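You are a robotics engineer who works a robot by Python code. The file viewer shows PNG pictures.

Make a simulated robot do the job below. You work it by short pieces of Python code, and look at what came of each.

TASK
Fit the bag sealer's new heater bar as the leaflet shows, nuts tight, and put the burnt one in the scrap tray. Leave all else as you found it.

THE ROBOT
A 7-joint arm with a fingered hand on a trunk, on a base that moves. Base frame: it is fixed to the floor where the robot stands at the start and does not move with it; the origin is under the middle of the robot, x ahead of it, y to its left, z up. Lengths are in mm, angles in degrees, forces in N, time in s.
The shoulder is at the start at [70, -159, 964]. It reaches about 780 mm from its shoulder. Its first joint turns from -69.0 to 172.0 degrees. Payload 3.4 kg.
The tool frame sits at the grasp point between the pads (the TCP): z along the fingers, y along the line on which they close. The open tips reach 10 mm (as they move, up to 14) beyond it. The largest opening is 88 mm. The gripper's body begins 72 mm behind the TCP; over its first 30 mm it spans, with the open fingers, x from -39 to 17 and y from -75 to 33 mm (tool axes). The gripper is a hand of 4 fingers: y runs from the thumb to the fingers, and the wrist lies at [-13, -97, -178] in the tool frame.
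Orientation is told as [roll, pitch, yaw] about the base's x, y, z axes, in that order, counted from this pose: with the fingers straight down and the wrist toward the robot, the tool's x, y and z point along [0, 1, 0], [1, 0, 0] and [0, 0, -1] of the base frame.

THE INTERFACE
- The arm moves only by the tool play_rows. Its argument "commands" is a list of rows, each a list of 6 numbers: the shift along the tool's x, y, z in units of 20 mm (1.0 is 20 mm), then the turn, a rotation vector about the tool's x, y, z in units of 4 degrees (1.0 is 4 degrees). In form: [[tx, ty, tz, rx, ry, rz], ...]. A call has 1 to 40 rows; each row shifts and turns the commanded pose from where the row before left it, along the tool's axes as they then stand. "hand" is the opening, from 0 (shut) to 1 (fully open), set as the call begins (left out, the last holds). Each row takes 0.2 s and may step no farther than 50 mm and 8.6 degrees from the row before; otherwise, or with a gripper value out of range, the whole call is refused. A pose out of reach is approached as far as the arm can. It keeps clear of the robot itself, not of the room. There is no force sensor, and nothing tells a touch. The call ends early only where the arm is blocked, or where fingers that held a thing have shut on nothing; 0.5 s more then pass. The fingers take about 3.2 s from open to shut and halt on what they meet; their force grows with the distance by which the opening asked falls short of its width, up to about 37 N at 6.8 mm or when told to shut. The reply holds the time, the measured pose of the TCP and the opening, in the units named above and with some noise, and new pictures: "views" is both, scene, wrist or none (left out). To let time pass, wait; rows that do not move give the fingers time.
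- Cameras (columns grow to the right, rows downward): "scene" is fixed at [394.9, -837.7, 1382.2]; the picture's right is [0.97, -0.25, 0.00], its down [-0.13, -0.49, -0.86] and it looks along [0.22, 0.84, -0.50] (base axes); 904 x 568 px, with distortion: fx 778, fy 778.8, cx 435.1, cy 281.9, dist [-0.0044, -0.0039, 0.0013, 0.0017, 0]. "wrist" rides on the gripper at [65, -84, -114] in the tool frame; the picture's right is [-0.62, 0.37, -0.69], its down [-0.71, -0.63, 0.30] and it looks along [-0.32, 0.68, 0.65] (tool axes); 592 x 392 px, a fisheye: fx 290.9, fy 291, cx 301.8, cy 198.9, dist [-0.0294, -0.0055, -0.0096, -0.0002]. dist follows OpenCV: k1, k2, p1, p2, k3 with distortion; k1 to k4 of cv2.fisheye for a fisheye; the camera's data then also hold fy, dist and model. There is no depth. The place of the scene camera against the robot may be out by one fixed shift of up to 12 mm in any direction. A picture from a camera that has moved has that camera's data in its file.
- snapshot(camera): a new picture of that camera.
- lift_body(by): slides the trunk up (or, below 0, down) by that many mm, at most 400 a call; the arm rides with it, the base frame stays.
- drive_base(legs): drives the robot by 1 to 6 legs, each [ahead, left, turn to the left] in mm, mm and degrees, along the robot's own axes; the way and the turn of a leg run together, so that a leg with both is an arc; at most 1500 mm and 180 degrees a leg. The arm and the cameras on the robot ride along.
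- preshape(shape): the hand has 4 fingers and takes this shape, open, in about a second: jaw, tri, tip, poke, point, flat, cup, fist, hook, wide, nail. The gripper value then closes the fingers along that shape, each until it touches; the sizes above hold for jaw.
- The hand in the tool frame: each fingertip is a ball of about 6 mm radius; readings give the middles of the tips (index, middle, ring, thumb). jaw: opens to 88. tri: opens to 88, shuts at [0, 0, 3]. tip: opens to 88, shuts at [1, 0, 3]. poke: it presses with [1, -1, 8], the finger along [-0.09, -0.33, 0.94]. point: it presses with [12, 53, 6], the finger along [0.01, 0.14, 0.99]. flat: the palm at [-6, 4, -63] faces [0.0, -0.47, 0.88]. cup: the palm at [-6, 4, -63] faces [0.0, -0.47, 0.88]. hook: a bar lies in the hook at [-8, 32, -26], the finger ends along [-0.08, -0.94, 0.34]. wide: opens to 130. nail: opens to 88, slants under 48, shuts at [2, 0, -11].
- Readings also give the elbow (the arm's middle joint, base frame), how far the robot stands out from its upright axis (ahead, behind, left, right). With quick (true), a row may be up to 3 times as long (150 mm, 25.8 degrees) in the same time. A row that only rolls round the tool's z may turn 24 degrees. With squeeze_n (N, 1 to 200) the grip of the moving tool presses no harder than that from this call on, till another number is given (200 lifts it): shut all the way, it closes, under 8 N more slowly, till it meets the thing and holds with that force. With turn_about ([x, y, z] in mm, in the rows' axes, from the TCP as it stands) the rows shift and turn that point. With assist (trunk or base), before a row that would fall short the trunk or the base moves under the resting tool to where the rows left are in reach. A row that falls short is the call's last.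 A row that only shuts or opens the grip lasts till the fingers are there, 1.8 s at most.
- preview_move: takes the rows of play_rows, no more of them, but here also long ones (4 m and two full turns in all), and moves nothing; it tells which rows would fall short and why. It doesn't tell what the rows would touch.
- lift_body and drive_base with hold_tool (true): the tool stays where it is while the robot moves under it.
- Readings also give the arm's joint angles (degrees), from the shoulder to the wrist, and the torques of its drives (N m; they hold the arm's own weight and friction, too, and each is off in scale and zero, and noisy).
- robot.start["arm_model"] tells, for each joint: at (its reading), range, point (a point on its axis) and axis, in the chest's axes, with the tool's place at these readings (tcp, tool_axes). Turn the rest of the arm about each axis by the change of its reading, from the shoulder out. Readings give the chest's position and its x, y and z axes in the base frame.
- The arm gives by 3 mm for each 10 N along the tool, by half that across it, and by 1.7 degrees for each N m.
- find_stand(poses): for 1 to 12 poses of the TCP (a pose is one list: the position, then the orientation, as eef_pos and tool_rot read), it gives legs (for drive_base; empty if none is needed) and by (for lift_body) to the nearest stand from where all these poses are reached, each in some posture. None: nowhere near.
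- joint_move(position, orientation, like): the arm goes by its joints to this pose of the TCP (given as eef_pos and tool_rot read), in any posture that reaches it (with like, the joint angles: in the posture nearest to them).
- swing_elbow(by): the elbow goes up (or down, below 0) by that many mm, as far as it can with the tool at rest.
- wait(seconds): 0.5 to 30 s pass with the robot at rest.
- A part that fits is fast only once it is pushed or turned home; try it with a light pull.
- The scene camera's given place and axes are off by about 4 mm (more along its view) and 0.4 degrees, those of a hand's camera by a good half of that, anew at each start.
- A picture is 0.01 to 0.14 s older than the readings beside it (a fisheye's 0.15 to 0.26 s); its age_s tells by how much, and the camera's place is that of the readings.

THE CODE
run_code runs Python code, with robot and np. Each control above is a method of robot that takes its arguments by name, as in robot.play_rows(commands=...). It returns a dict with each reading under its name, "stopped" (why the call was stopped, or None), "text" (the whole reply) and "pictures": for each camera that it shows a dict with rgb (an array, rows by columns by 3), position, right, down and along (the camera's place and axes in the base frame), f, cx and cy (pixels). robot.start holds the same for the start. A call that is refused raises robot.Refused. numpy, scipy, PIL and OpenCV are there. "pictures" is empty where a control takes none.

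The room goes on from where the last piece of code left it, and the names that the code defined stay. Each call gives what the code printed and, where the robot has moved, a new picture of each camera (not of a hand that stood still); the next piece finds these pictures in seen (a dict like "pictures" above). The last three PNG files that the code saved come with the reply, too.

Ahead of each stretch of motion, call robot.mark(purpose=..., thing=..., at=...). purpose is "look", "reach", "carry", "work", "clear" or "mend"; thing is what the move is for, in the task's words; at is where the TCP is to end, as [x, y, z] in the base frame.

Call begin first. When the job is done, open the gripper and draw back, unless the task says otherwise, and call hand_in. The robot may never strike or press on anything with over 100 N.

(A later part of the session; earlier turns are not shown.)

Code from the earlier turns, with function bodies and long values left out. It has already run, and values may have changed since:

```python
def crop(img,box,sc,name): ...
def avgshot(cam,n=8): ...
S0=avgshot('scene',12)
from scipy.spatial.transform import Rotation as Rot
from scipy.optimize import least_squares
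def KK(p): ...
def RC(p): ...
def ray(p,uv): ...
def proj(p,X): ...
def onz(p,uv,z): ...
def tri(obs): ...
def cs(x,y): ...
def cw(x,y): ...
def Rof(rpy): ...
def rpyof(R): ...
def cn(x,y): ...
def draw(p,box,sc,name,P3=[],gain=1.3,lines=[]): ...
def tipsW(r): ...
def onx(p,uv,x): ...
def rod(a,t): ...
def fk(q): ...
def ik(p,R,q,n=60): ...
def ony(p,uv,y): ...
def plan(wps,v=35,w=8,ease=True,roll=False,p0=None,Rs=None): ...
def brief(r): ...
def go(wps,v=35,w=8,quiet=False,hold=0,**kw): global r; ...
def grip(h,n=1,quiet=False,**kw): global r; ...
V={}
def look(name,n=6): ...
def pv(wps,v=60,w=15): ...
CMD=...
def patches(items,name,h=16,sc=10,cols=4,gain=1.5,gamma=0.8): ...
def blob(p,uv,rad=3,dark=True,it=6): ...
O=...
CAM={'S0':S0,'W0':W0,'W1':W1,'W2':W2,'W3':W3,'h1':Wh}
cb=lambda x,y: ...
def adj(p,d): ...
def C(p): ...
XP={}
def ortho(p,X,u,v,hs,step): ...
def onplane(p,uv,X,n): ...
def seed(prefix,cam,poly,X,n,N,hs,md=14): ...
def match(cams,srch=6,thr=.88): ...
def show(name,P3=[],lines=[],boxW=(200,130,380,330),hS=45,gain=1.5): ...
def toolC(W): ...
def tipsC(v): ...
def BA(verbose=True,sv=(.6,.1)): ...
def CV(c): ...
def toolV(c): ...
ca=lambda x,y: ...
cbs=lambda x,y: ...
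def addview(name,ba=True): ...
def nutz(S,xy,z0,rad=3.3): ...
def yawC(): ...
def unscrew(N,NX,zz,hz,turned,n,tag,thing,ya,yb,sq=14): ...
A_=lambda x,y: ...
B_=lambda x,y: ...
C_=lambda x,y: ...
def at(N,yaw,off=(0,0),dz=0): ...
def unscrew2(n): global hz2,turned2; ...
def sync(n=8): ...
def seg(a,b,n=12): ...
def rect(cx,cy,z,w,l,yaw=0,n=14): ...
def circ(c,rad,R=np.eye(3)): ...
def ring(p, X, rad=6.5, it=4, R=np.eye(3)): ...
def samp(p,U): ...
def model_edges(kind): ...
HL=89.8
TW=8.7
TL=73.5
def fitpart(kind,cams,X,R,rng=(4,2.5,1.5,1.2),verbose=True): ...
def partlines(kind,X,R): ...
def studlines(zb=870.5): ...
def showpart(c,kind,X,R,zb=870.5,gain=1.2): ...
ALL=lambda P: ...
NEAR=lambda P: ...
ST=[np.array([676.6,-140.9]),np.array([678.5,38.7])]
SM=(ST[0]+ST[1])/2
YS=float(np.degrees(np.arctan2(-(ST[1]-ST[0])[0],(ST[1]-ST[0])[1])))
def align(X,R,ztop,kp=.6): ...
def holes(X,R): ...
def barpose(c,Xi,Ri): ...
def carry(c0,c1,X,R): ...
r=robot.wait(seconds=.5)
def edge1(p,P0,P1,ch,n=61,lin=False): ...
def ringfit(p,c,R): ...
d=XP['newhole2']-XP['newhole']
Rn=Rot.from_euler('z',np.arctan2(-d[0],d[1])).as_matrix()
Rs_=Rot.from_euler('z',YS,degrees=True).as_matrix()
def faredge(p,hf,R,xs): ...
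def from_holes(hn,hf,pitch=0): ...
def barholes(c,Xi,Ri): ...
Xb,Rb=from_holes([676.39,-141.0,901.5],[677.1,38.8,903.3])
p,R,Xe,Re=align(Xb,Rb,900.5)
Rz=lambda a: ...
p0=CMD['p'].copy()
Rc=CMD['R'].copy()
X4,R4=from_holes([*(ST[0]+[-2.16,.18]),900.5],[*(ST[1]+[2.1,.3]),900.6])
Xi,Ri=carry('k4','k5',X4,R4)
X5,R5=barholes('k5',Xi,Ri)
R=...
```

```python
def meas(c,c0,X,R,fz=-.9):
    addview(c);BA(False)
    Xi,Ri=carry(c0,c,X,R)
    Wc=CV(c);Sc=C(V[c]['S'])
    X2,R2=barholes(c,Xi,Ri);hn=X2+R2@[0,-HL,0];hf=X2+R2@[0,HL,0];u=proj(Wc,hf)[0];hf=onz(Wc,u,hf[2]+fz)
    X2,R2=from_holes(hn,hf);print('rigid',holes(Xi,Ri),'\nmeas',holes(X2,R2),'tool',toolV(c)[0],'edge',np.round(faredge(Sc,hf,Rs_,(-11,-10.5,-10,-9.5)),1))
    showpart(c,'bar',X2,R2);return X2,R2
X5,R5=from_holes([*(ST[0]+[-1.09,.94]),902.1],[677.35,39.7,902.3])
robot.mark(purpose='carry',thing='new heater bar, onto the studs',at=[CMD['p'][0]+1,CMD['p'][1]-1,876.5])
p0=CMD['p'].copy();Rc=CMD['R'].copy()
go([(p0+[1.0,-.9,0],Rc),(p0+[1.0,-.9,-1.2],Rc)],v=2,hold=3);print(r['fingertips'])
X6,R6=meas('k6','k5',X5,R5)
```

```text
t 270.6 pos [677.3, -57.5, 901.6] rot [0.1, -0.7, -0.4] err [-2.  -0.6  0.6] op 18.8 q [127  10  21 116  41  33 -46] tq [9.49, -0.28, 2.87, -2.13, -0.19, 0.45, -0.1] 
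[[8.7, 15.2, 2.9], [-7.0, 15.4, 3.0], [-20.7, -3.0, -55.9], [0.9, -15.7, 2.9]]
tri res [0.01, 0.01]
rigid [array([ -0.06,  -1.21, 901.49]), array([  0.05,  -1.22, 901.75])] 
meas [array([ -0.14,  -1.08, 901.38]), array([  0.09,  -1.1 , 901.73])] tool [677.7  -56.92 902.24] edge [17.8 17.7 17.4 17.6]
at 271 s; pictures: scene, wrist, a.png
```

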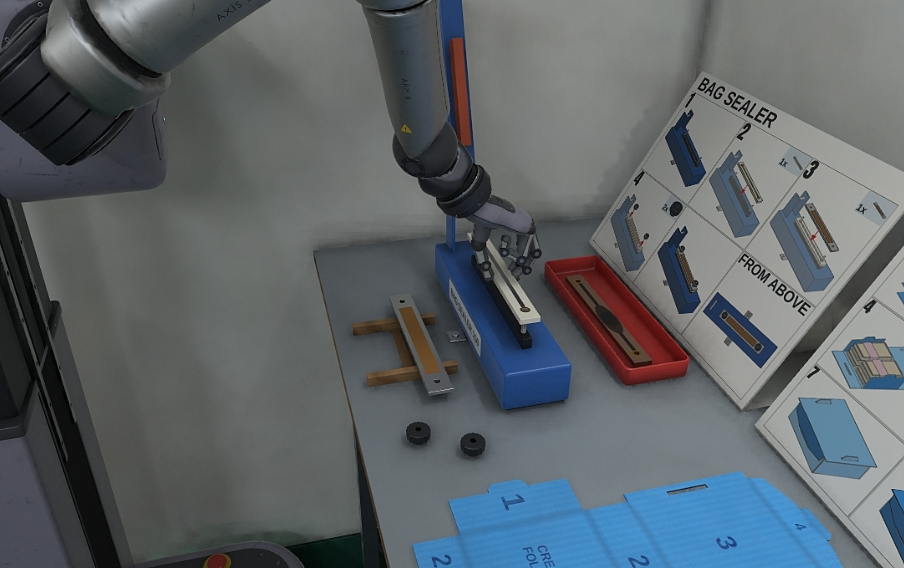

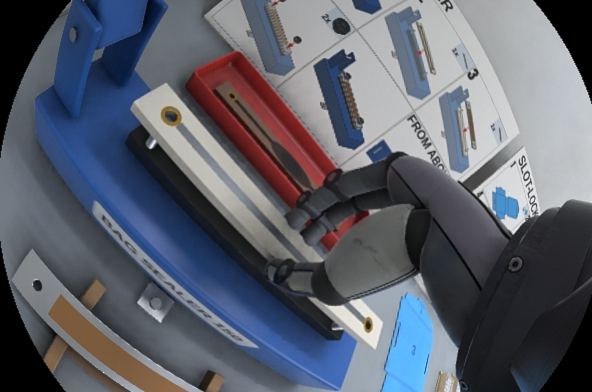

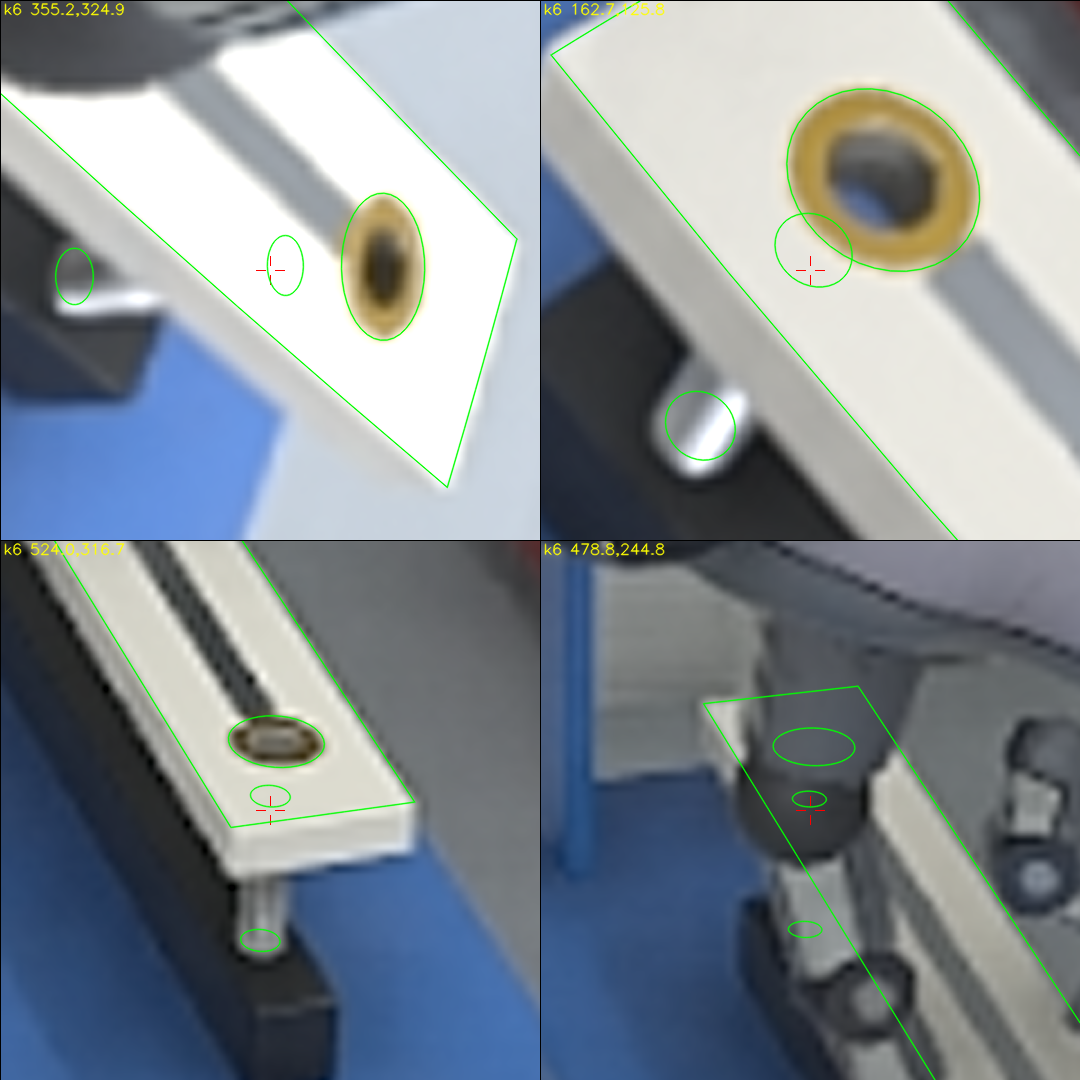

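```python
p0=CMD['p'].copy()
go([(p0+[0,.6,-.5],Rc),(p0+[0,.7,-4],Rc)],v=1,hold=3);print(r['fingertips'])
X7,R7=meas('k7','k6',X6,R6)
```

```text
t 272.3 pos [678.4, -55.6, 897.6] rot [0.1, -0.7, -0.4] err [-0.9  0.6  0.6] op 18.8 q [126  10  21 115  41  34 -46] tq [9.66, 0.1, 2.67, -2.07, -0.2, 0.44, -0.07] 
[[8.7, 15.2, 2.9], [-7.0, 15.4, 3.0], [-20.7, -3.0, -55.9], [0.9, -15.7, 2.9]]
tri res [0.13, 0.13]
rigid [array([  0.75,   0.23, 897.19]), array([  0.82,   0.22, 897.63])] 
meas [array([  0.83,   0.18, 897.08]), array([  0.58,   0.17, 897.9 ])] tool [678.56 -55.62 898.11] edge [17.6 17.7 17.6 17.6]
at 272 s; pictures: scene, wrist, a.png
```

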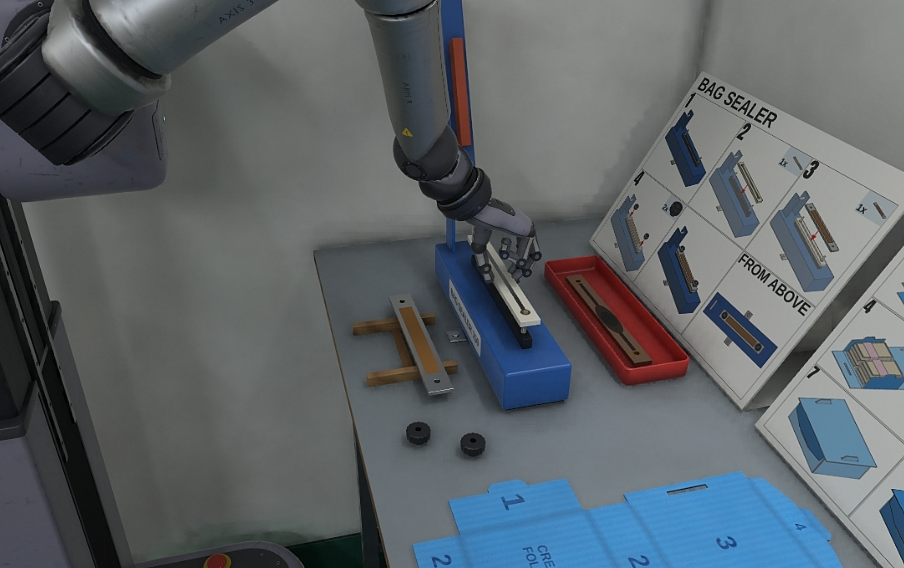

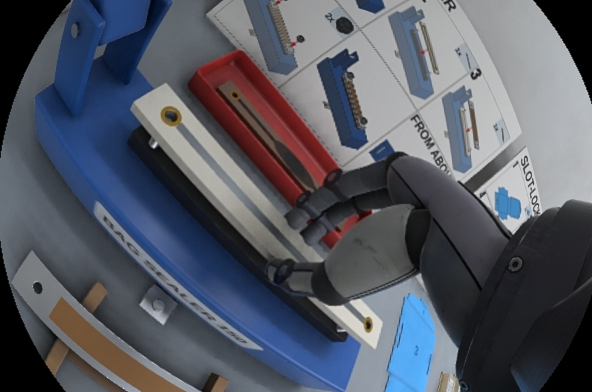

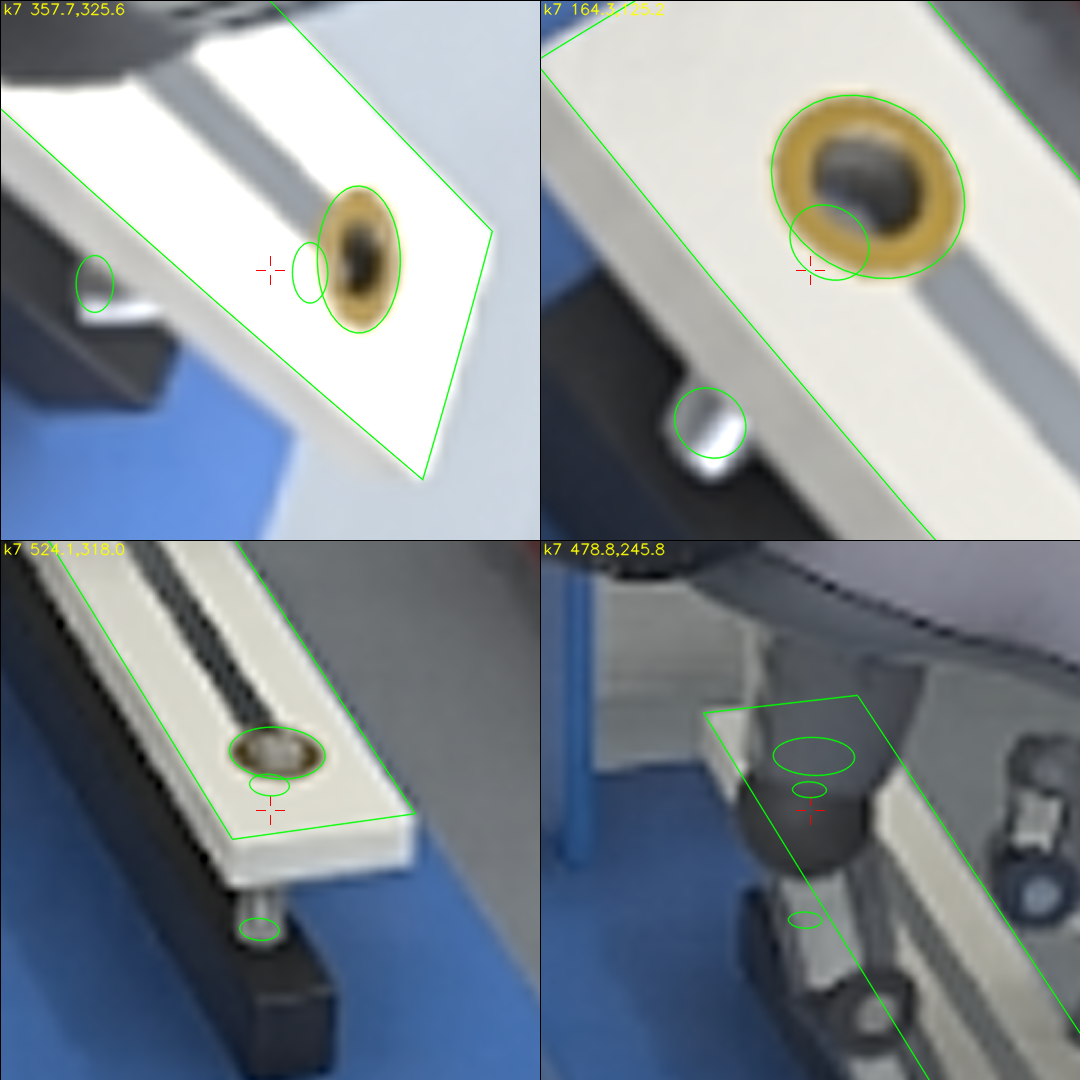

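```python
p0=CMD['p'].copy()
go([(p0+[-.7,-.1,-2],Rc),(p0+[-.8,-.1,-21],Rc)],v=2,hold=3);print(r['fingertips'])
addview('k8');BA(False);X8,R8=carry('k7','k8',X7,R7);print(holes(X8,R8),toolV('k8')[0])
showpart('k8','bar',X8,R8)
```

```text
t 275.4 pos [679.0, -56.0, 876.9] rot [0.1, -0.7, -0.4] err [0.5 0.3 0.9] op 19.0 q [122  10  22 113  38  35 -44] tq [9.28, -0.14, 2.57, -1.87, -0.17, 0.33, -0.09] 
[[8.7, 15.2, 2.9], [-7.9, 15.3, 2.9], [-20.7, -3.0, -55.9], [1.5, -16.1, 2.9]]
[array([  0.08,  -0.01, 876.29]), array([ -0.19,  -0.02, 877.13])] [677.82 -55.84 877.37]
at 275 s; pictures: scene, wrist, a.png
```

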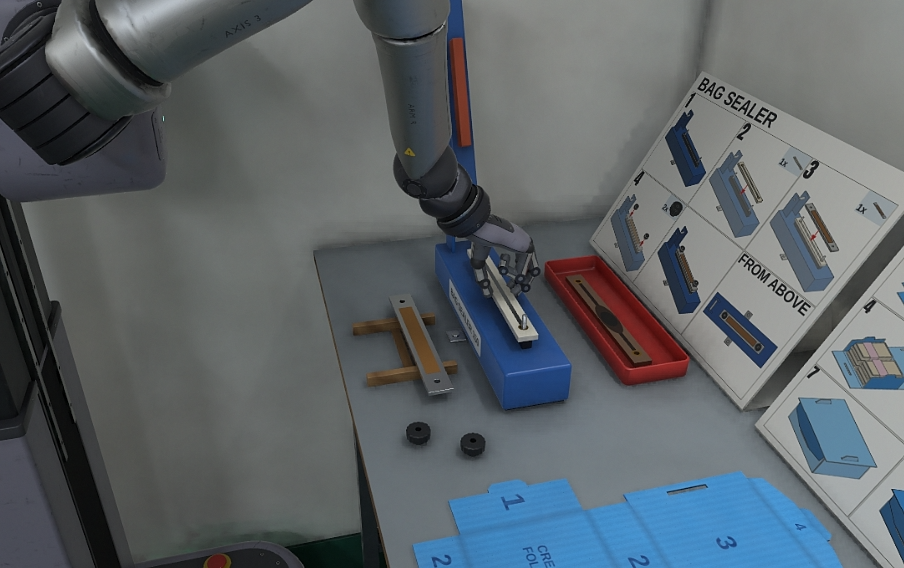

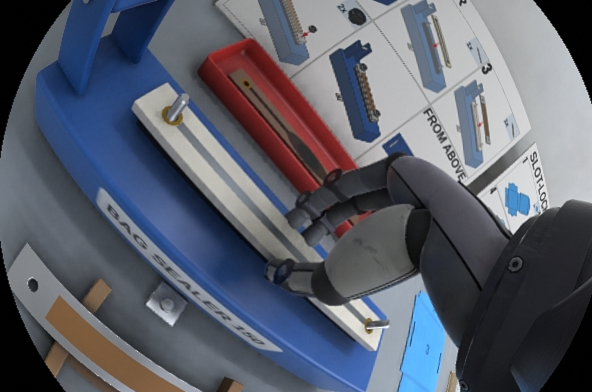

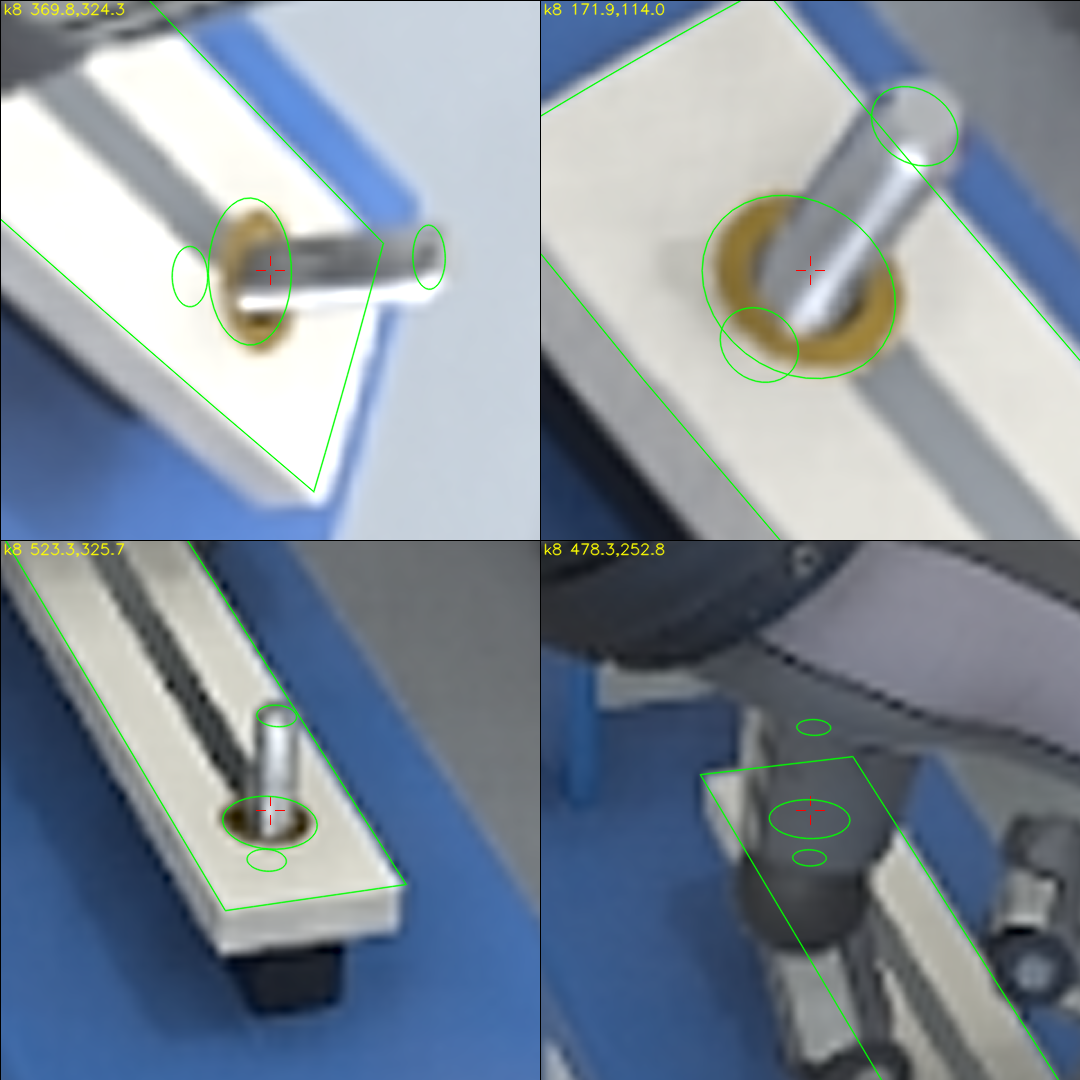

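```python
robot.mark(purpose='clear',thing='new heater bar',at=list(CMD['p']+[0,0,25]))
grip(0.47);look('k9',4);sync()
def tapefit(p,X,R,ends=(-1,1),ys=None):
    ch=lambda c_:(c_[:,0]-c_[:,2])
    out={}
    for sg in ends:
        out['end%+d'%sg]=np.mean([TL-4+8*edge1(p,X+R@[x,sg*(TL-4),0],X+R@[x,sg*(TL+4),0],ch) for x in np.linspace(-5,5,9)]).round(2)
    for y0,y1 in ys:
        e=[np.mean([TW-3.5+7*edge1(p,X+R@[sg*(TW-3.5),y,0],X+R@[sg*(TW+3.5),y,0],ch) for y in np.linspace(y0,y1,12)]) for sg in (-1,1)]
        out[(y0,y1)]=('ctr',round(float(e[1]-e[0])/2,2),'half',round(float(e[0]+e[1])/2,3))
    return out
Xc=np.array([573,-52.7,820.]);Rcv=np.eye(3)
print(tapefit(C(V['k9']['S']),Xc,Rcv,ys=[(-68,-40),(40,68)]))
CAM['c5']=V['c5']['W'];match(['c5'],srch=4);O[('newhole','c5')]=ring(CV('c5'),XP['newhole']);O[('newhole2','c5')]=ring(CV('c5'),XP['newhole2']);BA(False)
print(tapefit(CV('c5'),Xc,Rcv,ys=[(-70,-66),(40,68)]))
print(tapefit(CV('k7'),Xc,Rcv,ends=(1,),ys=[(0,30),(40,68)]))
print(tapefit(CV('n1v'),Xc,Rcv,ends=(1,),ys=[(40,68)]))
L=partlines('cover',Xc,Rcv)
patches([(c,pp,proj(pp,Xc+[0,s_*88,0])[0],L) for c,pp in [('c5',CV('c5')),('S',C(V['k9']['S']))] for s_ in (-1,1)],'a.png',h=36,sc=7,cols=2,gain=1.3)
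patches([(c,V[c]['S'],(526,332)) for c in ('b1','k8','k9')],'b.png',h=22,sc=9,cols=3,gain=1.3)
```

```text
t 276.9 pos [678.7, -55.9, 877.2] rot [0.1, -0.7, -0.4] err [0.2 0.4 1.2] op 40.7 q [122  10  22 113  38  35 -44] tq [9.81, 0.51, 2.66, -1.78, -0.17, 0.43, -0.12] 
   tips [[7.5, 25.4, 3.1], [-7.7, 25.6, 3.0], [-20.8, -6.3, -47.0], [-0.6, -27.4, 2.9]]
sync [ 0.34 -0.04  0.11] [-0.07 -0.05 -0.07]
{'end-1': np.float32(73.38), 'end+1': np.float32(73.86), (-68, -40): ('ctr', 0.35, 'half', 8.924), (40, 68): ('ctr', -0.52, 'half', 8.871)}
{'end-1': np.float32(73.3), 'end+1': np.float32(74.32), (-70, -66): ('ctr', -0.51, 'half', 8.01), (40, 68): ('ctr', -0.69, 'half', 8.886)}
{'end+1': np.float32(74.15), (0, 30): ('ctr', -0.58, 'half', 8.921), (40, 68): ('ctr', -0.95, 'half', 8.95)}
{'end+1': np.float32(74.2), (40, 68): ('ctr', -0.41, 'half', 8.776)}
at 277 s; pictures: scene, wrist, a.png, b.png
```

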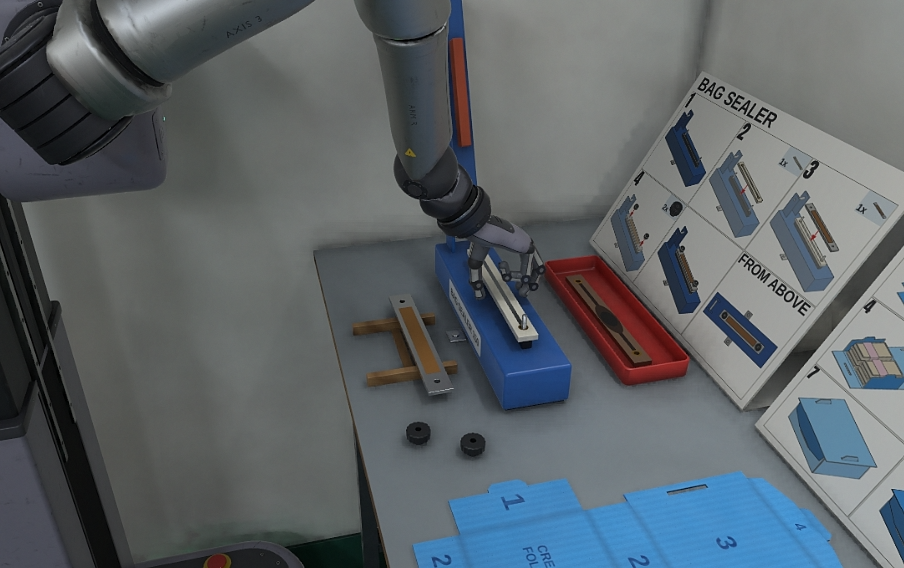

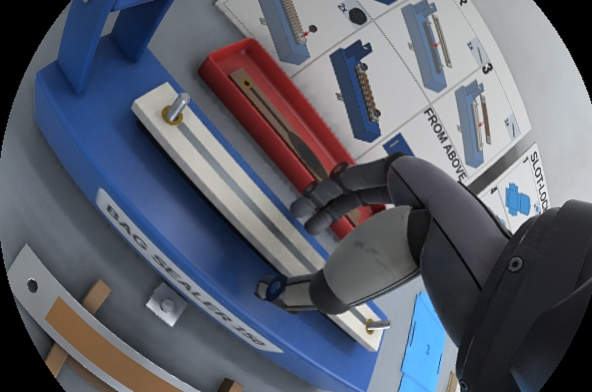

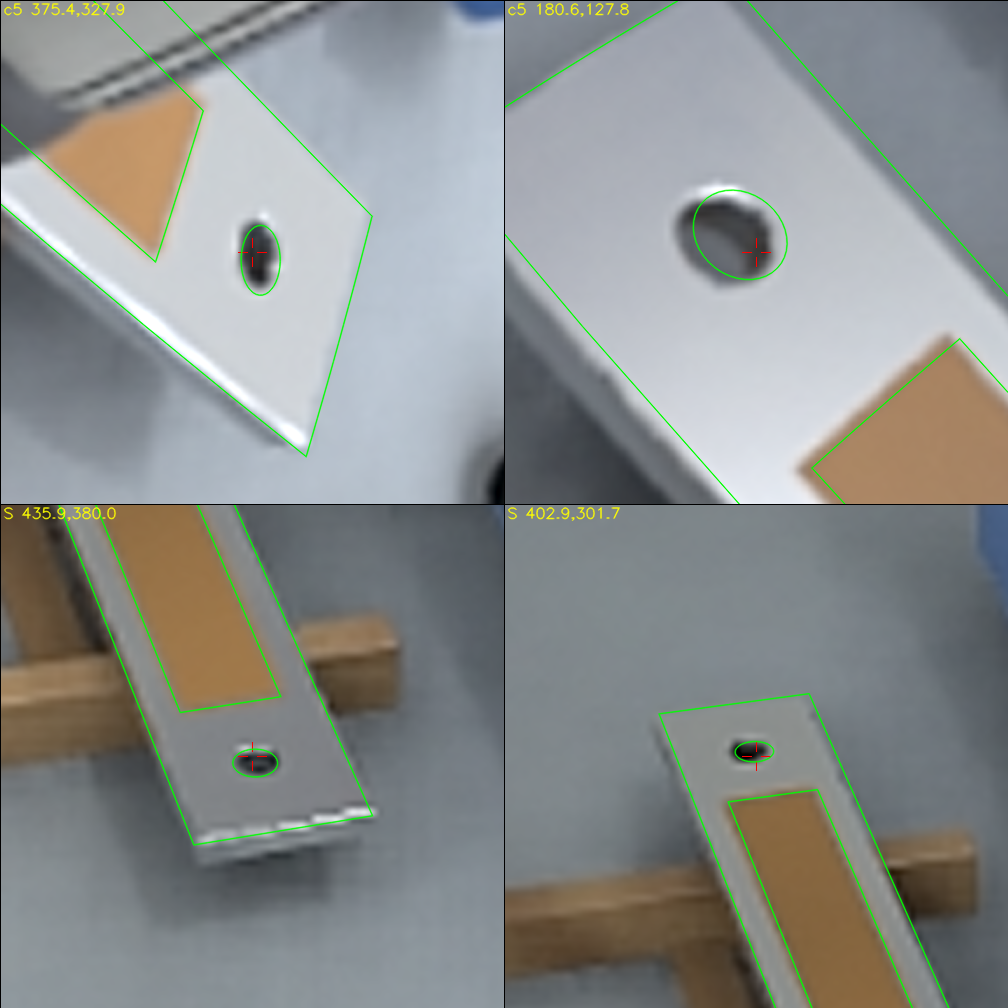

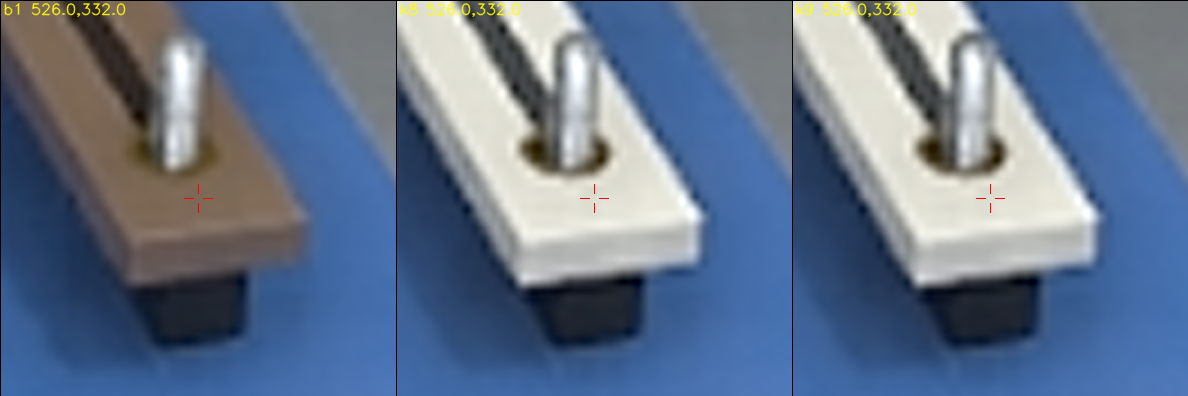

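```python
TW=8.9;TL=73.75
GC2=np.array([573.4,-52.4,819.7]);YC=.45
p0=CMD['p'].copy()
wps=[(p0+[0,0,20],YS),((660,-54,903),0),((615,-53,897),0),((579,-52.4,868),YC),(GC2+[0,0,16],YC),(GC2+[0,0,5],YC),(GC2,YC)]
print(pv(wps))
robot.mark(purpose='reach',thing='cover strip',at=list(GC2))
go(wps,v=[10,20,24,24,12,6,2.5],hold=2);look('d1',4);print(toolC(V['d1']['W'])[0])
grip(0,squeeze_n=12);addview('d2')
patches([(c,V[c]['W'],(280,225)) for c in ('d1','d2')],'a.png',h=150,sc=2,cols=2,gain=1.1)
patches([(c,V[c]['S'],(420,340)) for c in ('d1','d2')],'b.png',h=60,sc=5,cols=2,gain=1.3)
```

```text
(7, 'every row is in reach')
t 280.7 pos [573.6, -52.2, 820.2] rot [-0.2, 0.0, 0.6] err [0.2 0.2 0.5] op 40.8 q [110  12  23 127  22  57 -31] tq [8.9, 0.55, 2.61, 0.58, -0.28, 0.55, -0.08] 
[571.9  -53.4  820.28]
t 282.4 pos [573.6, -52.5, 820.2] rot [-0.2, 0.0, 0.5] err [ 0.2 -0.1  0.5] op 26.2 q [110  12  23 127  22  57 -31] tq [8.77, -0.18, 2.85, 0.16, -0.25, 0.49, -0.1] 
   tips [[8.3, 17.7, 3.4], [-7.0, 18.0, 2.7], [-20.7, -6.3, -52.2], [-0.3, -20.0, 2.2]]
at 282 s; pictures: scene, wrist, a.png, b.png
```

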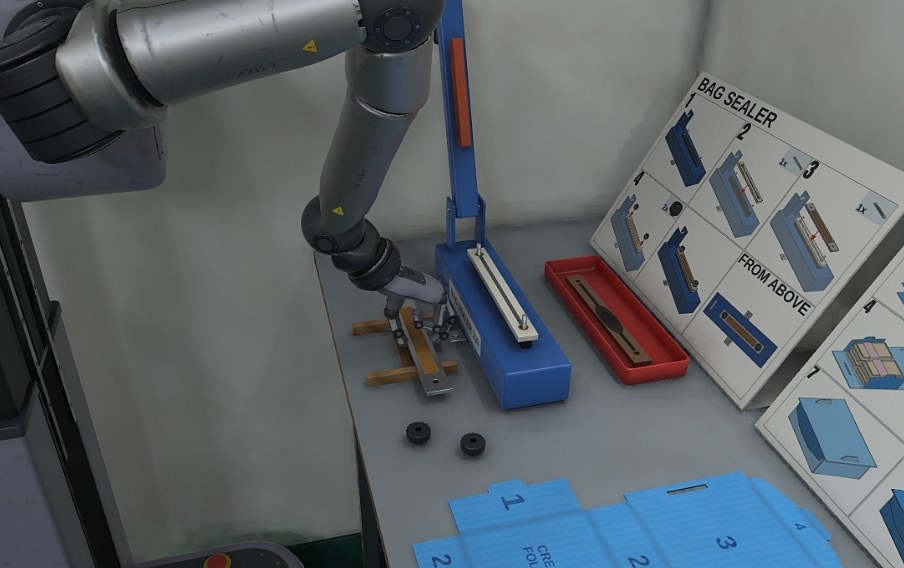

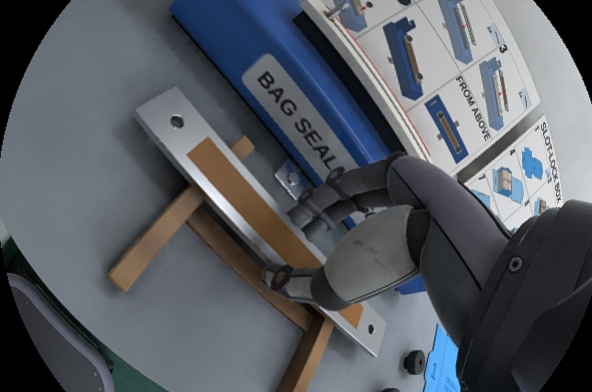

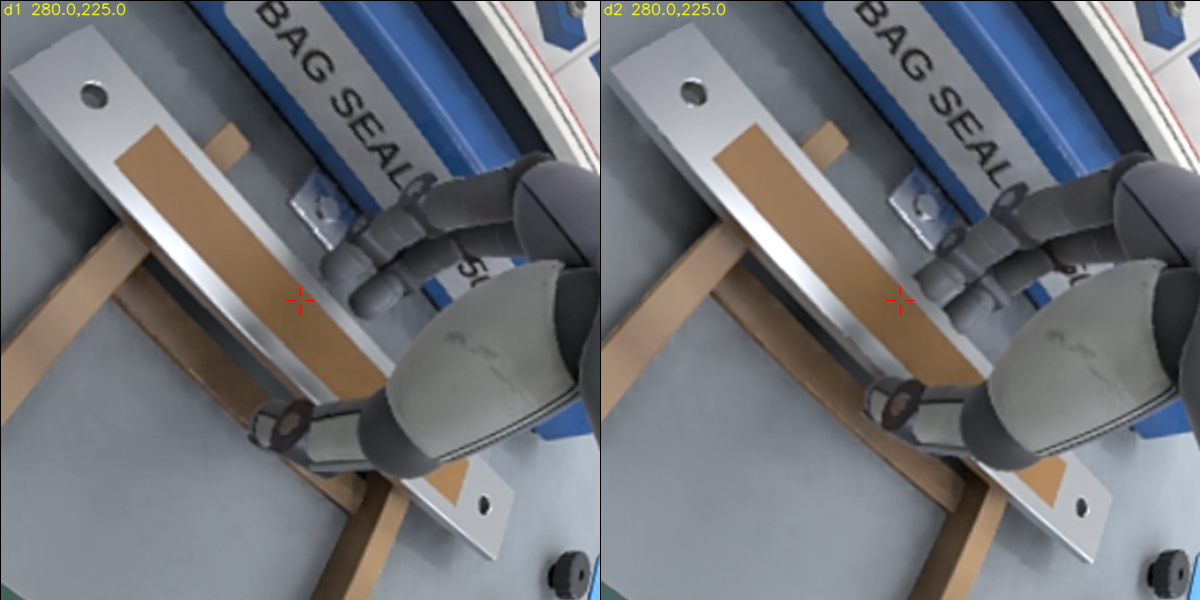

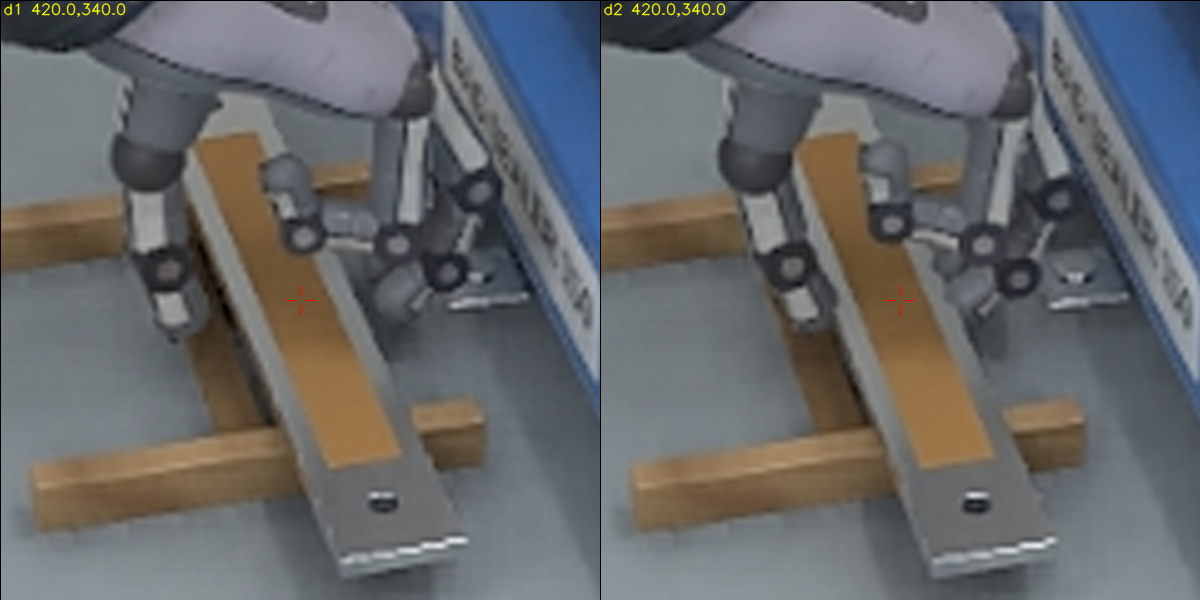

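```python
HC=np.array([SM[0]+1.3,SM[1]-.3,906.])
robot.mark(purpose='carry',thing='cover strip, onto the studs',at=[HC[0],HC[1],881])
go([(GC2+[0,0,6],YC),(GC2+[0,0,20],YC),((579,-52.4,868),YC),((615,-52,900),0),((660,-51.5,912),0),(HC+[-4,0,4],-.2),(HC,-.2)],v=[3,7,14,18,16,8,3],hold=3);print(r['fingertips'])
addview('d3');BA(False);sync()
chT=lambda c_:(c_[:,0]-c_[:,2])
def coverpose(c,X,R,verbose=True):
    Wc=CV(c);Sc=C(V[c]['S']);X=np.array(X,float);R=R.copy();E=[]
    ex,ey=np.array([1.,0,0]),np.array([0,1.,0])
    for sg in (-1,1):
        E+=[(Wc,[sg*TW,y,0],sg*ex) for y in np.linspace(22,69,14)]+[(Sc,[sg*TW,y,0],sg*ex) for y in np.linspace(-68,-15,14)]
        E+=[(Wc,[x,sg*TL,0],sg*ey) for x in np.linspace(-5.5,4.5,8)]
    E+=[(Wc,[-TW,y,0],-ex) for y in np.linspace(-69,-62,6)]+[(Sc,[x,-TL,0],-ey) for x in np.linspace(-5.5,5.5,8)]+[(Sc,[x,TL,0],ey) for x in np.linspace(3,6,5)]
    for hw in (4,3.5,3,3,3):
        ob=[]
        for p,m,n in E:
            m=np.array(m,float);t=edge1(p,X+R@(m-hw*n),X+R@(m+hw*n),chT);q=X+R@(m+(2*t-1)*hw*n)
            U=proj(p,[q,q+R@np.cross(n,[0,0,1])*.3]);d=U[1]-U[0];ob.append((U[0],np.array([-d[1],d[0]])/np.linalg.norm(d)))
        M=np.array([e[1] for e in E],float);isW=np.array([e[0] is Wc for e in E]);U=np.array([o[0] for o in ob]);N=np.array([o[1] for o in ob])
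        def f(x):
            Rr=R@Rot.from_rotvec(np.radians(x[3:])).as_matrix();P=X+x[:3]+M@Rr.T
            Q=np.where(isW[:,None],proj(Wc,P),proj(Sc,P));return np.r_[((Q-U)*N).sum(1),np.degrees(Rr[2,0])*.03]
        so=least_squares(f,np.zeros(6),loss='soft_l1',f_scale=.2);X=X+so.x[:3];R=R@Rot.from_rotvec(np.radians(so.x[3:])).as_matrix()
    if verbose: print('cover',X,Rot.from_matrix(R).as_euler('xyz',degrees=True),'med',np.median(np.abs(so.fun)).round(2),'farend',so.fun[-6:-1],'\n holes',holes(X,R),'tool',toolV(c)[0])
    return X,R
Xi,Ri=carry('d2','d3',np.array([572.4,-52.4,820.]),Rz(0.1));print(holes(Xi,Ri))
Xd,Rd=coverpose('d3',Xi,Ri);showpart('d3','cover',Xd,Rd,876.5)
print('as it sat at first');Xref,Rref=coverpose('c1',[*SM,880.5],Rs_)
```

```text
t 286.5 pos [678.7, -50.7, 906.1] rot [-0.1, -0.1, 0.0] err [-0.1  0.7  0.1] op 25.7 q [128   9  22 115  44  32 -48] tq [9.35, -0.08, 3.01, -2.24, -0.2, 0.49, -0.08] 
[[8.3, 17.7, 3.4], [-7.8, 16.3, 3.3], [-21.1, -3.5, -55.6], [-0.3, -20.0, 2.2]]
sync [ 0.11 -0.08 -0.38] [-0.15 -0.04 -0.18]
[array([  0.7 ,   0.71, 905.62]), array([  0.27,   0.71, 905.77])]
cover [677.1  -50.48 905.6 ] [ 1.19  0.19 -1.32] med 0.04 farend [0.   0.   0.   0.   0.01] 
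 holes [array([ -1.58,   0.66, 903.73]), array([  0.68,   0.57, 907.46])] tool [677.92 -50.77 905.93]
as it sat at first
cover [677.47 -51.46 881.6 ] [ 0.01 -0.44 -0.4 ] med 0.08 farend [0.03 0.04 0.05 0.08 0.1 ] 
 holes [array([  0.25,  -0.36, 881.58]), array([ -0.4 ,  -0.37, 881.62])] tool [677.94 -50.01 882.4 ]
at 287 s; pictures: scene, wrist, a.png
```

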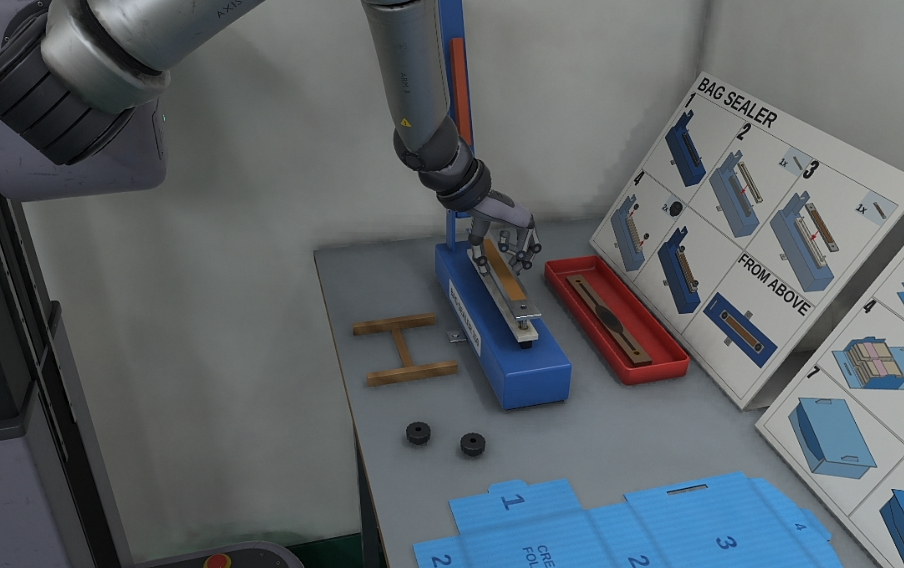

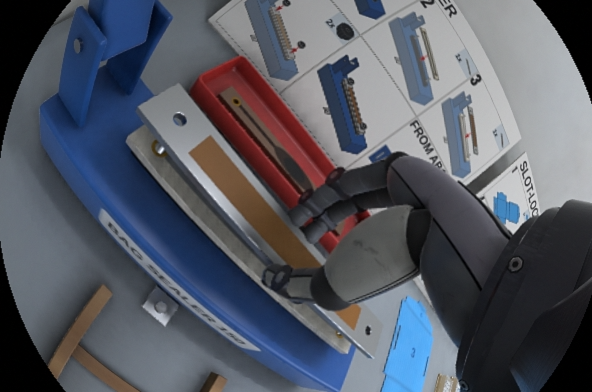

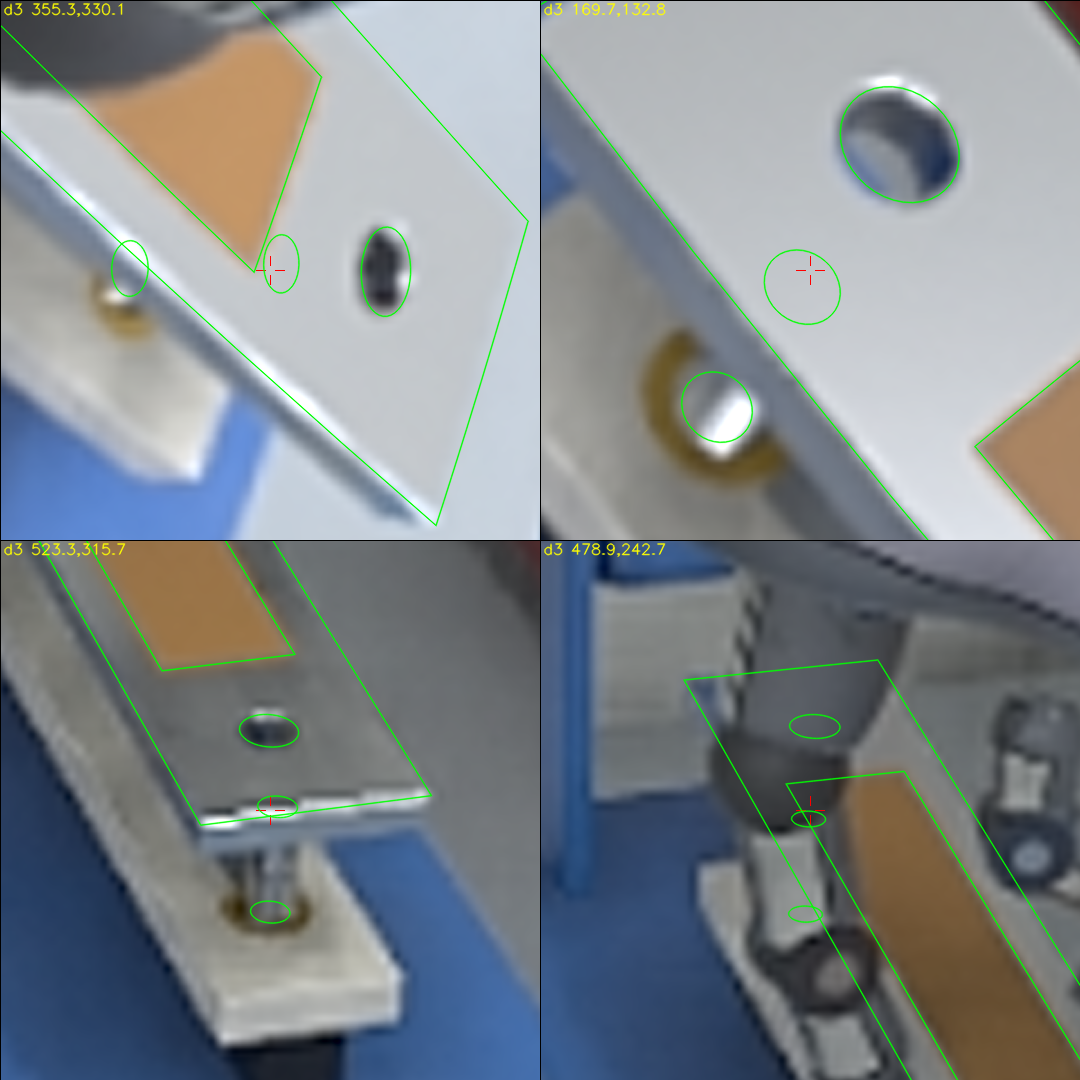

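```python
def cmeas(c,c0,X,R):
    addview(c);BA(False);Xi,Ri=carry(c0,c,X,R);X2,R2=coverpose(c,Xi,Ri);showpart(c,'cover',X2,R2,876.5);return X2,R2
p,R,Xe,Re=align(Xd,Rd,900.6);p=p+[0,-.15,0]
go([(p+[0,0,2],R),(p,R)],v=1.6,hold=3)
Xd4,Rd4=cmeas('d4','d3',Xd,Rd)
```

```text
t 288.0 pos [679.3, -52.8, 901.8] rot [-1.1, -0.2, 0.5] err [-0.1 -0.6  1.2] op 25.3 q [127   8  22 115  44  33 -48] tq [9.85, 0.77, 2.82, -2.06, -0.21, 0.46, -0.06] 
cover [677.43 -51.75 901.26] [ 0.26  0.1  -0.71] med 0.06 farend [-0.06 -0.02 -0.02  0.   -0.  ] 
 holes [array([ -0.29,  -0.64, 900.85]), array([  0.05,  -0.66, 901.68])] tool [678.41 -52.01 901.46]
at 288 s; pictures: scene, wrist, a.png
```

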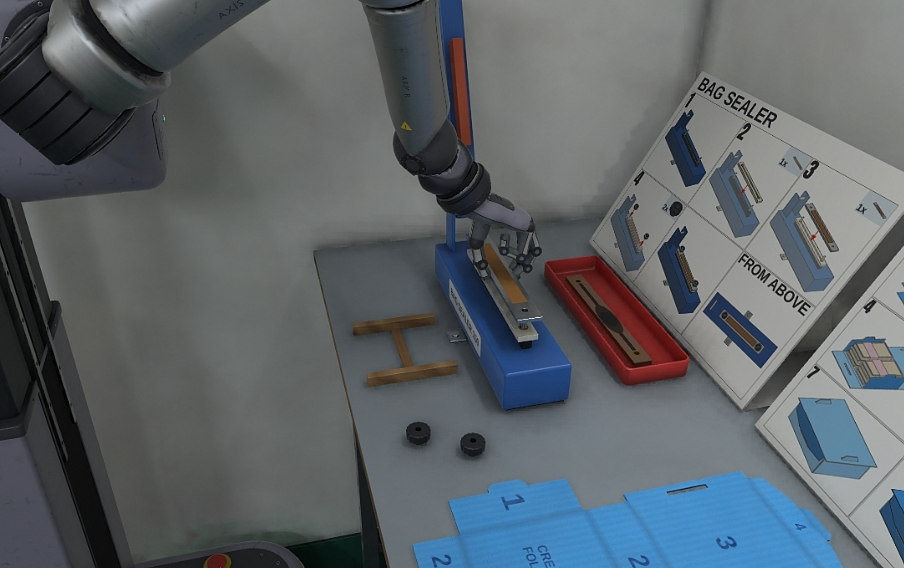

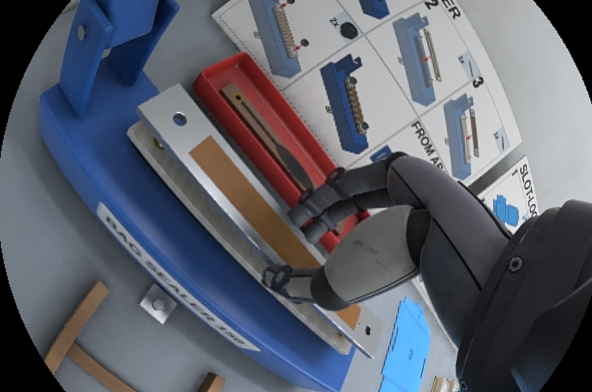

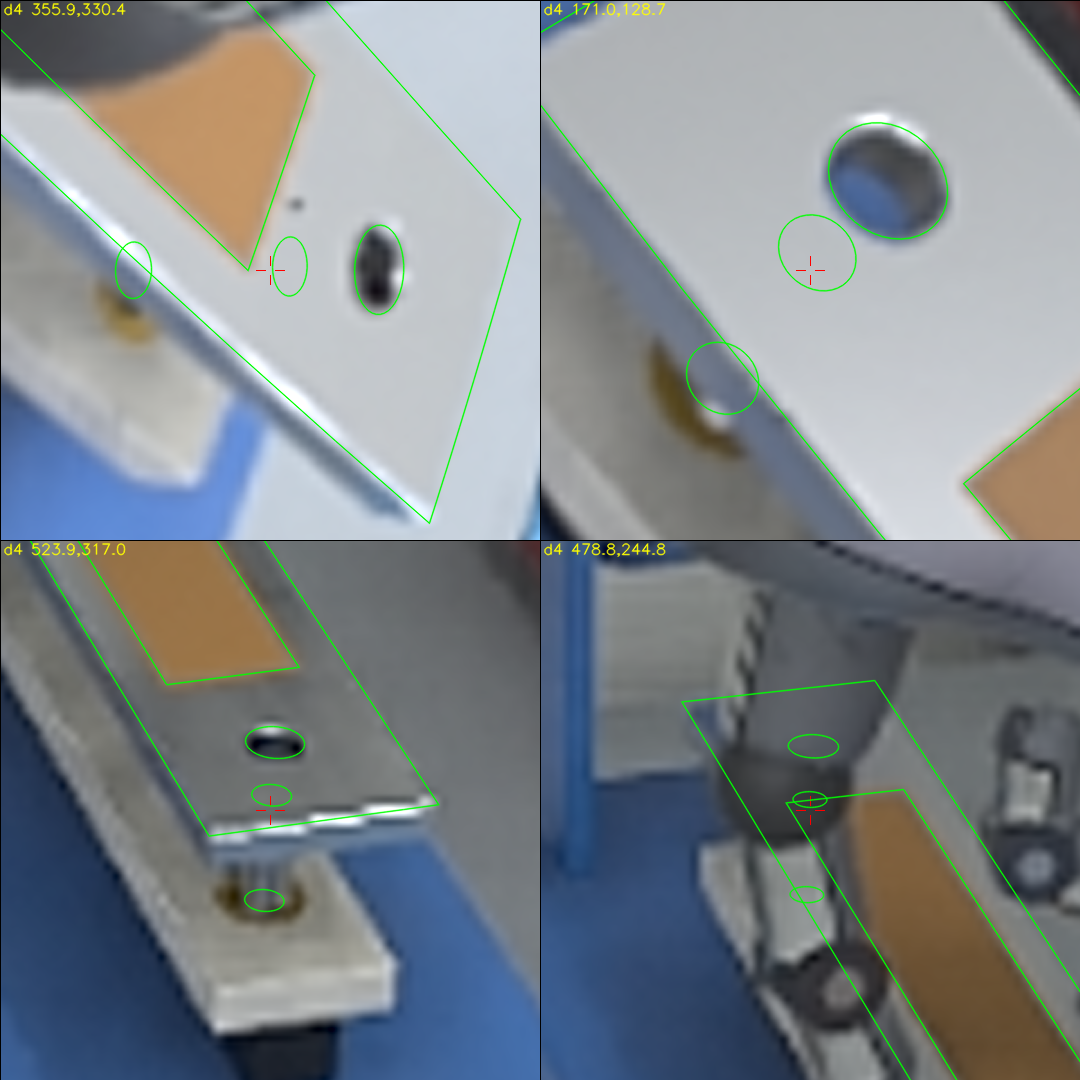

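```python
p0=CMD['p'].copy();Rc=CMD['R'].copy()
go([(p0+[0,.25,-1],Rc),(p0+[0,.25,-5],Rc)],v=1,hold=3)
Xd5,Rd5=cmeas('d5','d4',Xd4,Rd4);hh=holes(Xd5,Rd5)
if max(hh[0][2],hh[1][2])<897.8:
    p0=CMD['p'].copy();dxy=-(hh[0]+hh[1])[:2]/2*.7+[0,-.15]
    go([(p0+[*dxy,-2],Rc),(p0+[*dxy,881.0-Xd5[2]],Rc)],v=2,hold=3)
    Xd6,Rd6=cmeas('d6','d5',Xd5,Rd5)
```

```text
t 289.9 pos [679.8, -52.7, 897.1] rot [-1.1, -0.2, 0.5] err [ 0.4 -0.7  1.5] op 24.7 q [126   8  22 114  43  33 -48] tq [10.39, 0.56, 2.88, -2.13, -0.24, 0.47, -0.11] 
cover [677.95 -51.16 895.65] [-1.32  0.87 -0.32] med 0.06 farend [-0.03 -0.01  0.01  0.02  0.03] 
 holes [array([  0.88,  -0.03, 897.71]), array([ -0.08,  -0.08, 893.58])] tool [679.04 -51.64 895.8 ]
t 292.4 pos [679.5, -52.8, 881.5] rot [-1.1, -0.3, 0.5] err [ 0.4 -0.7  0.5] op 24.1 q [123   8  22 113  40  35 -46] tq [9.26, 0.46, 2.72, -1.55, -0.12, 0.15, -0.09] 
cover [677.41 -51.15 881.98] [-0.18 -0.34 -1.07] med 0.06 farend [-0.06 -0.02  0.    0.03  0.06] 
 holes [array([ -0.86,  -0.03, 882.27]), array([  0.59,  -0.06, 881.7 ])] tool [678.4  -51.83 882.3 ]
at 292 s; pictures: scene, wrist, a.png
```

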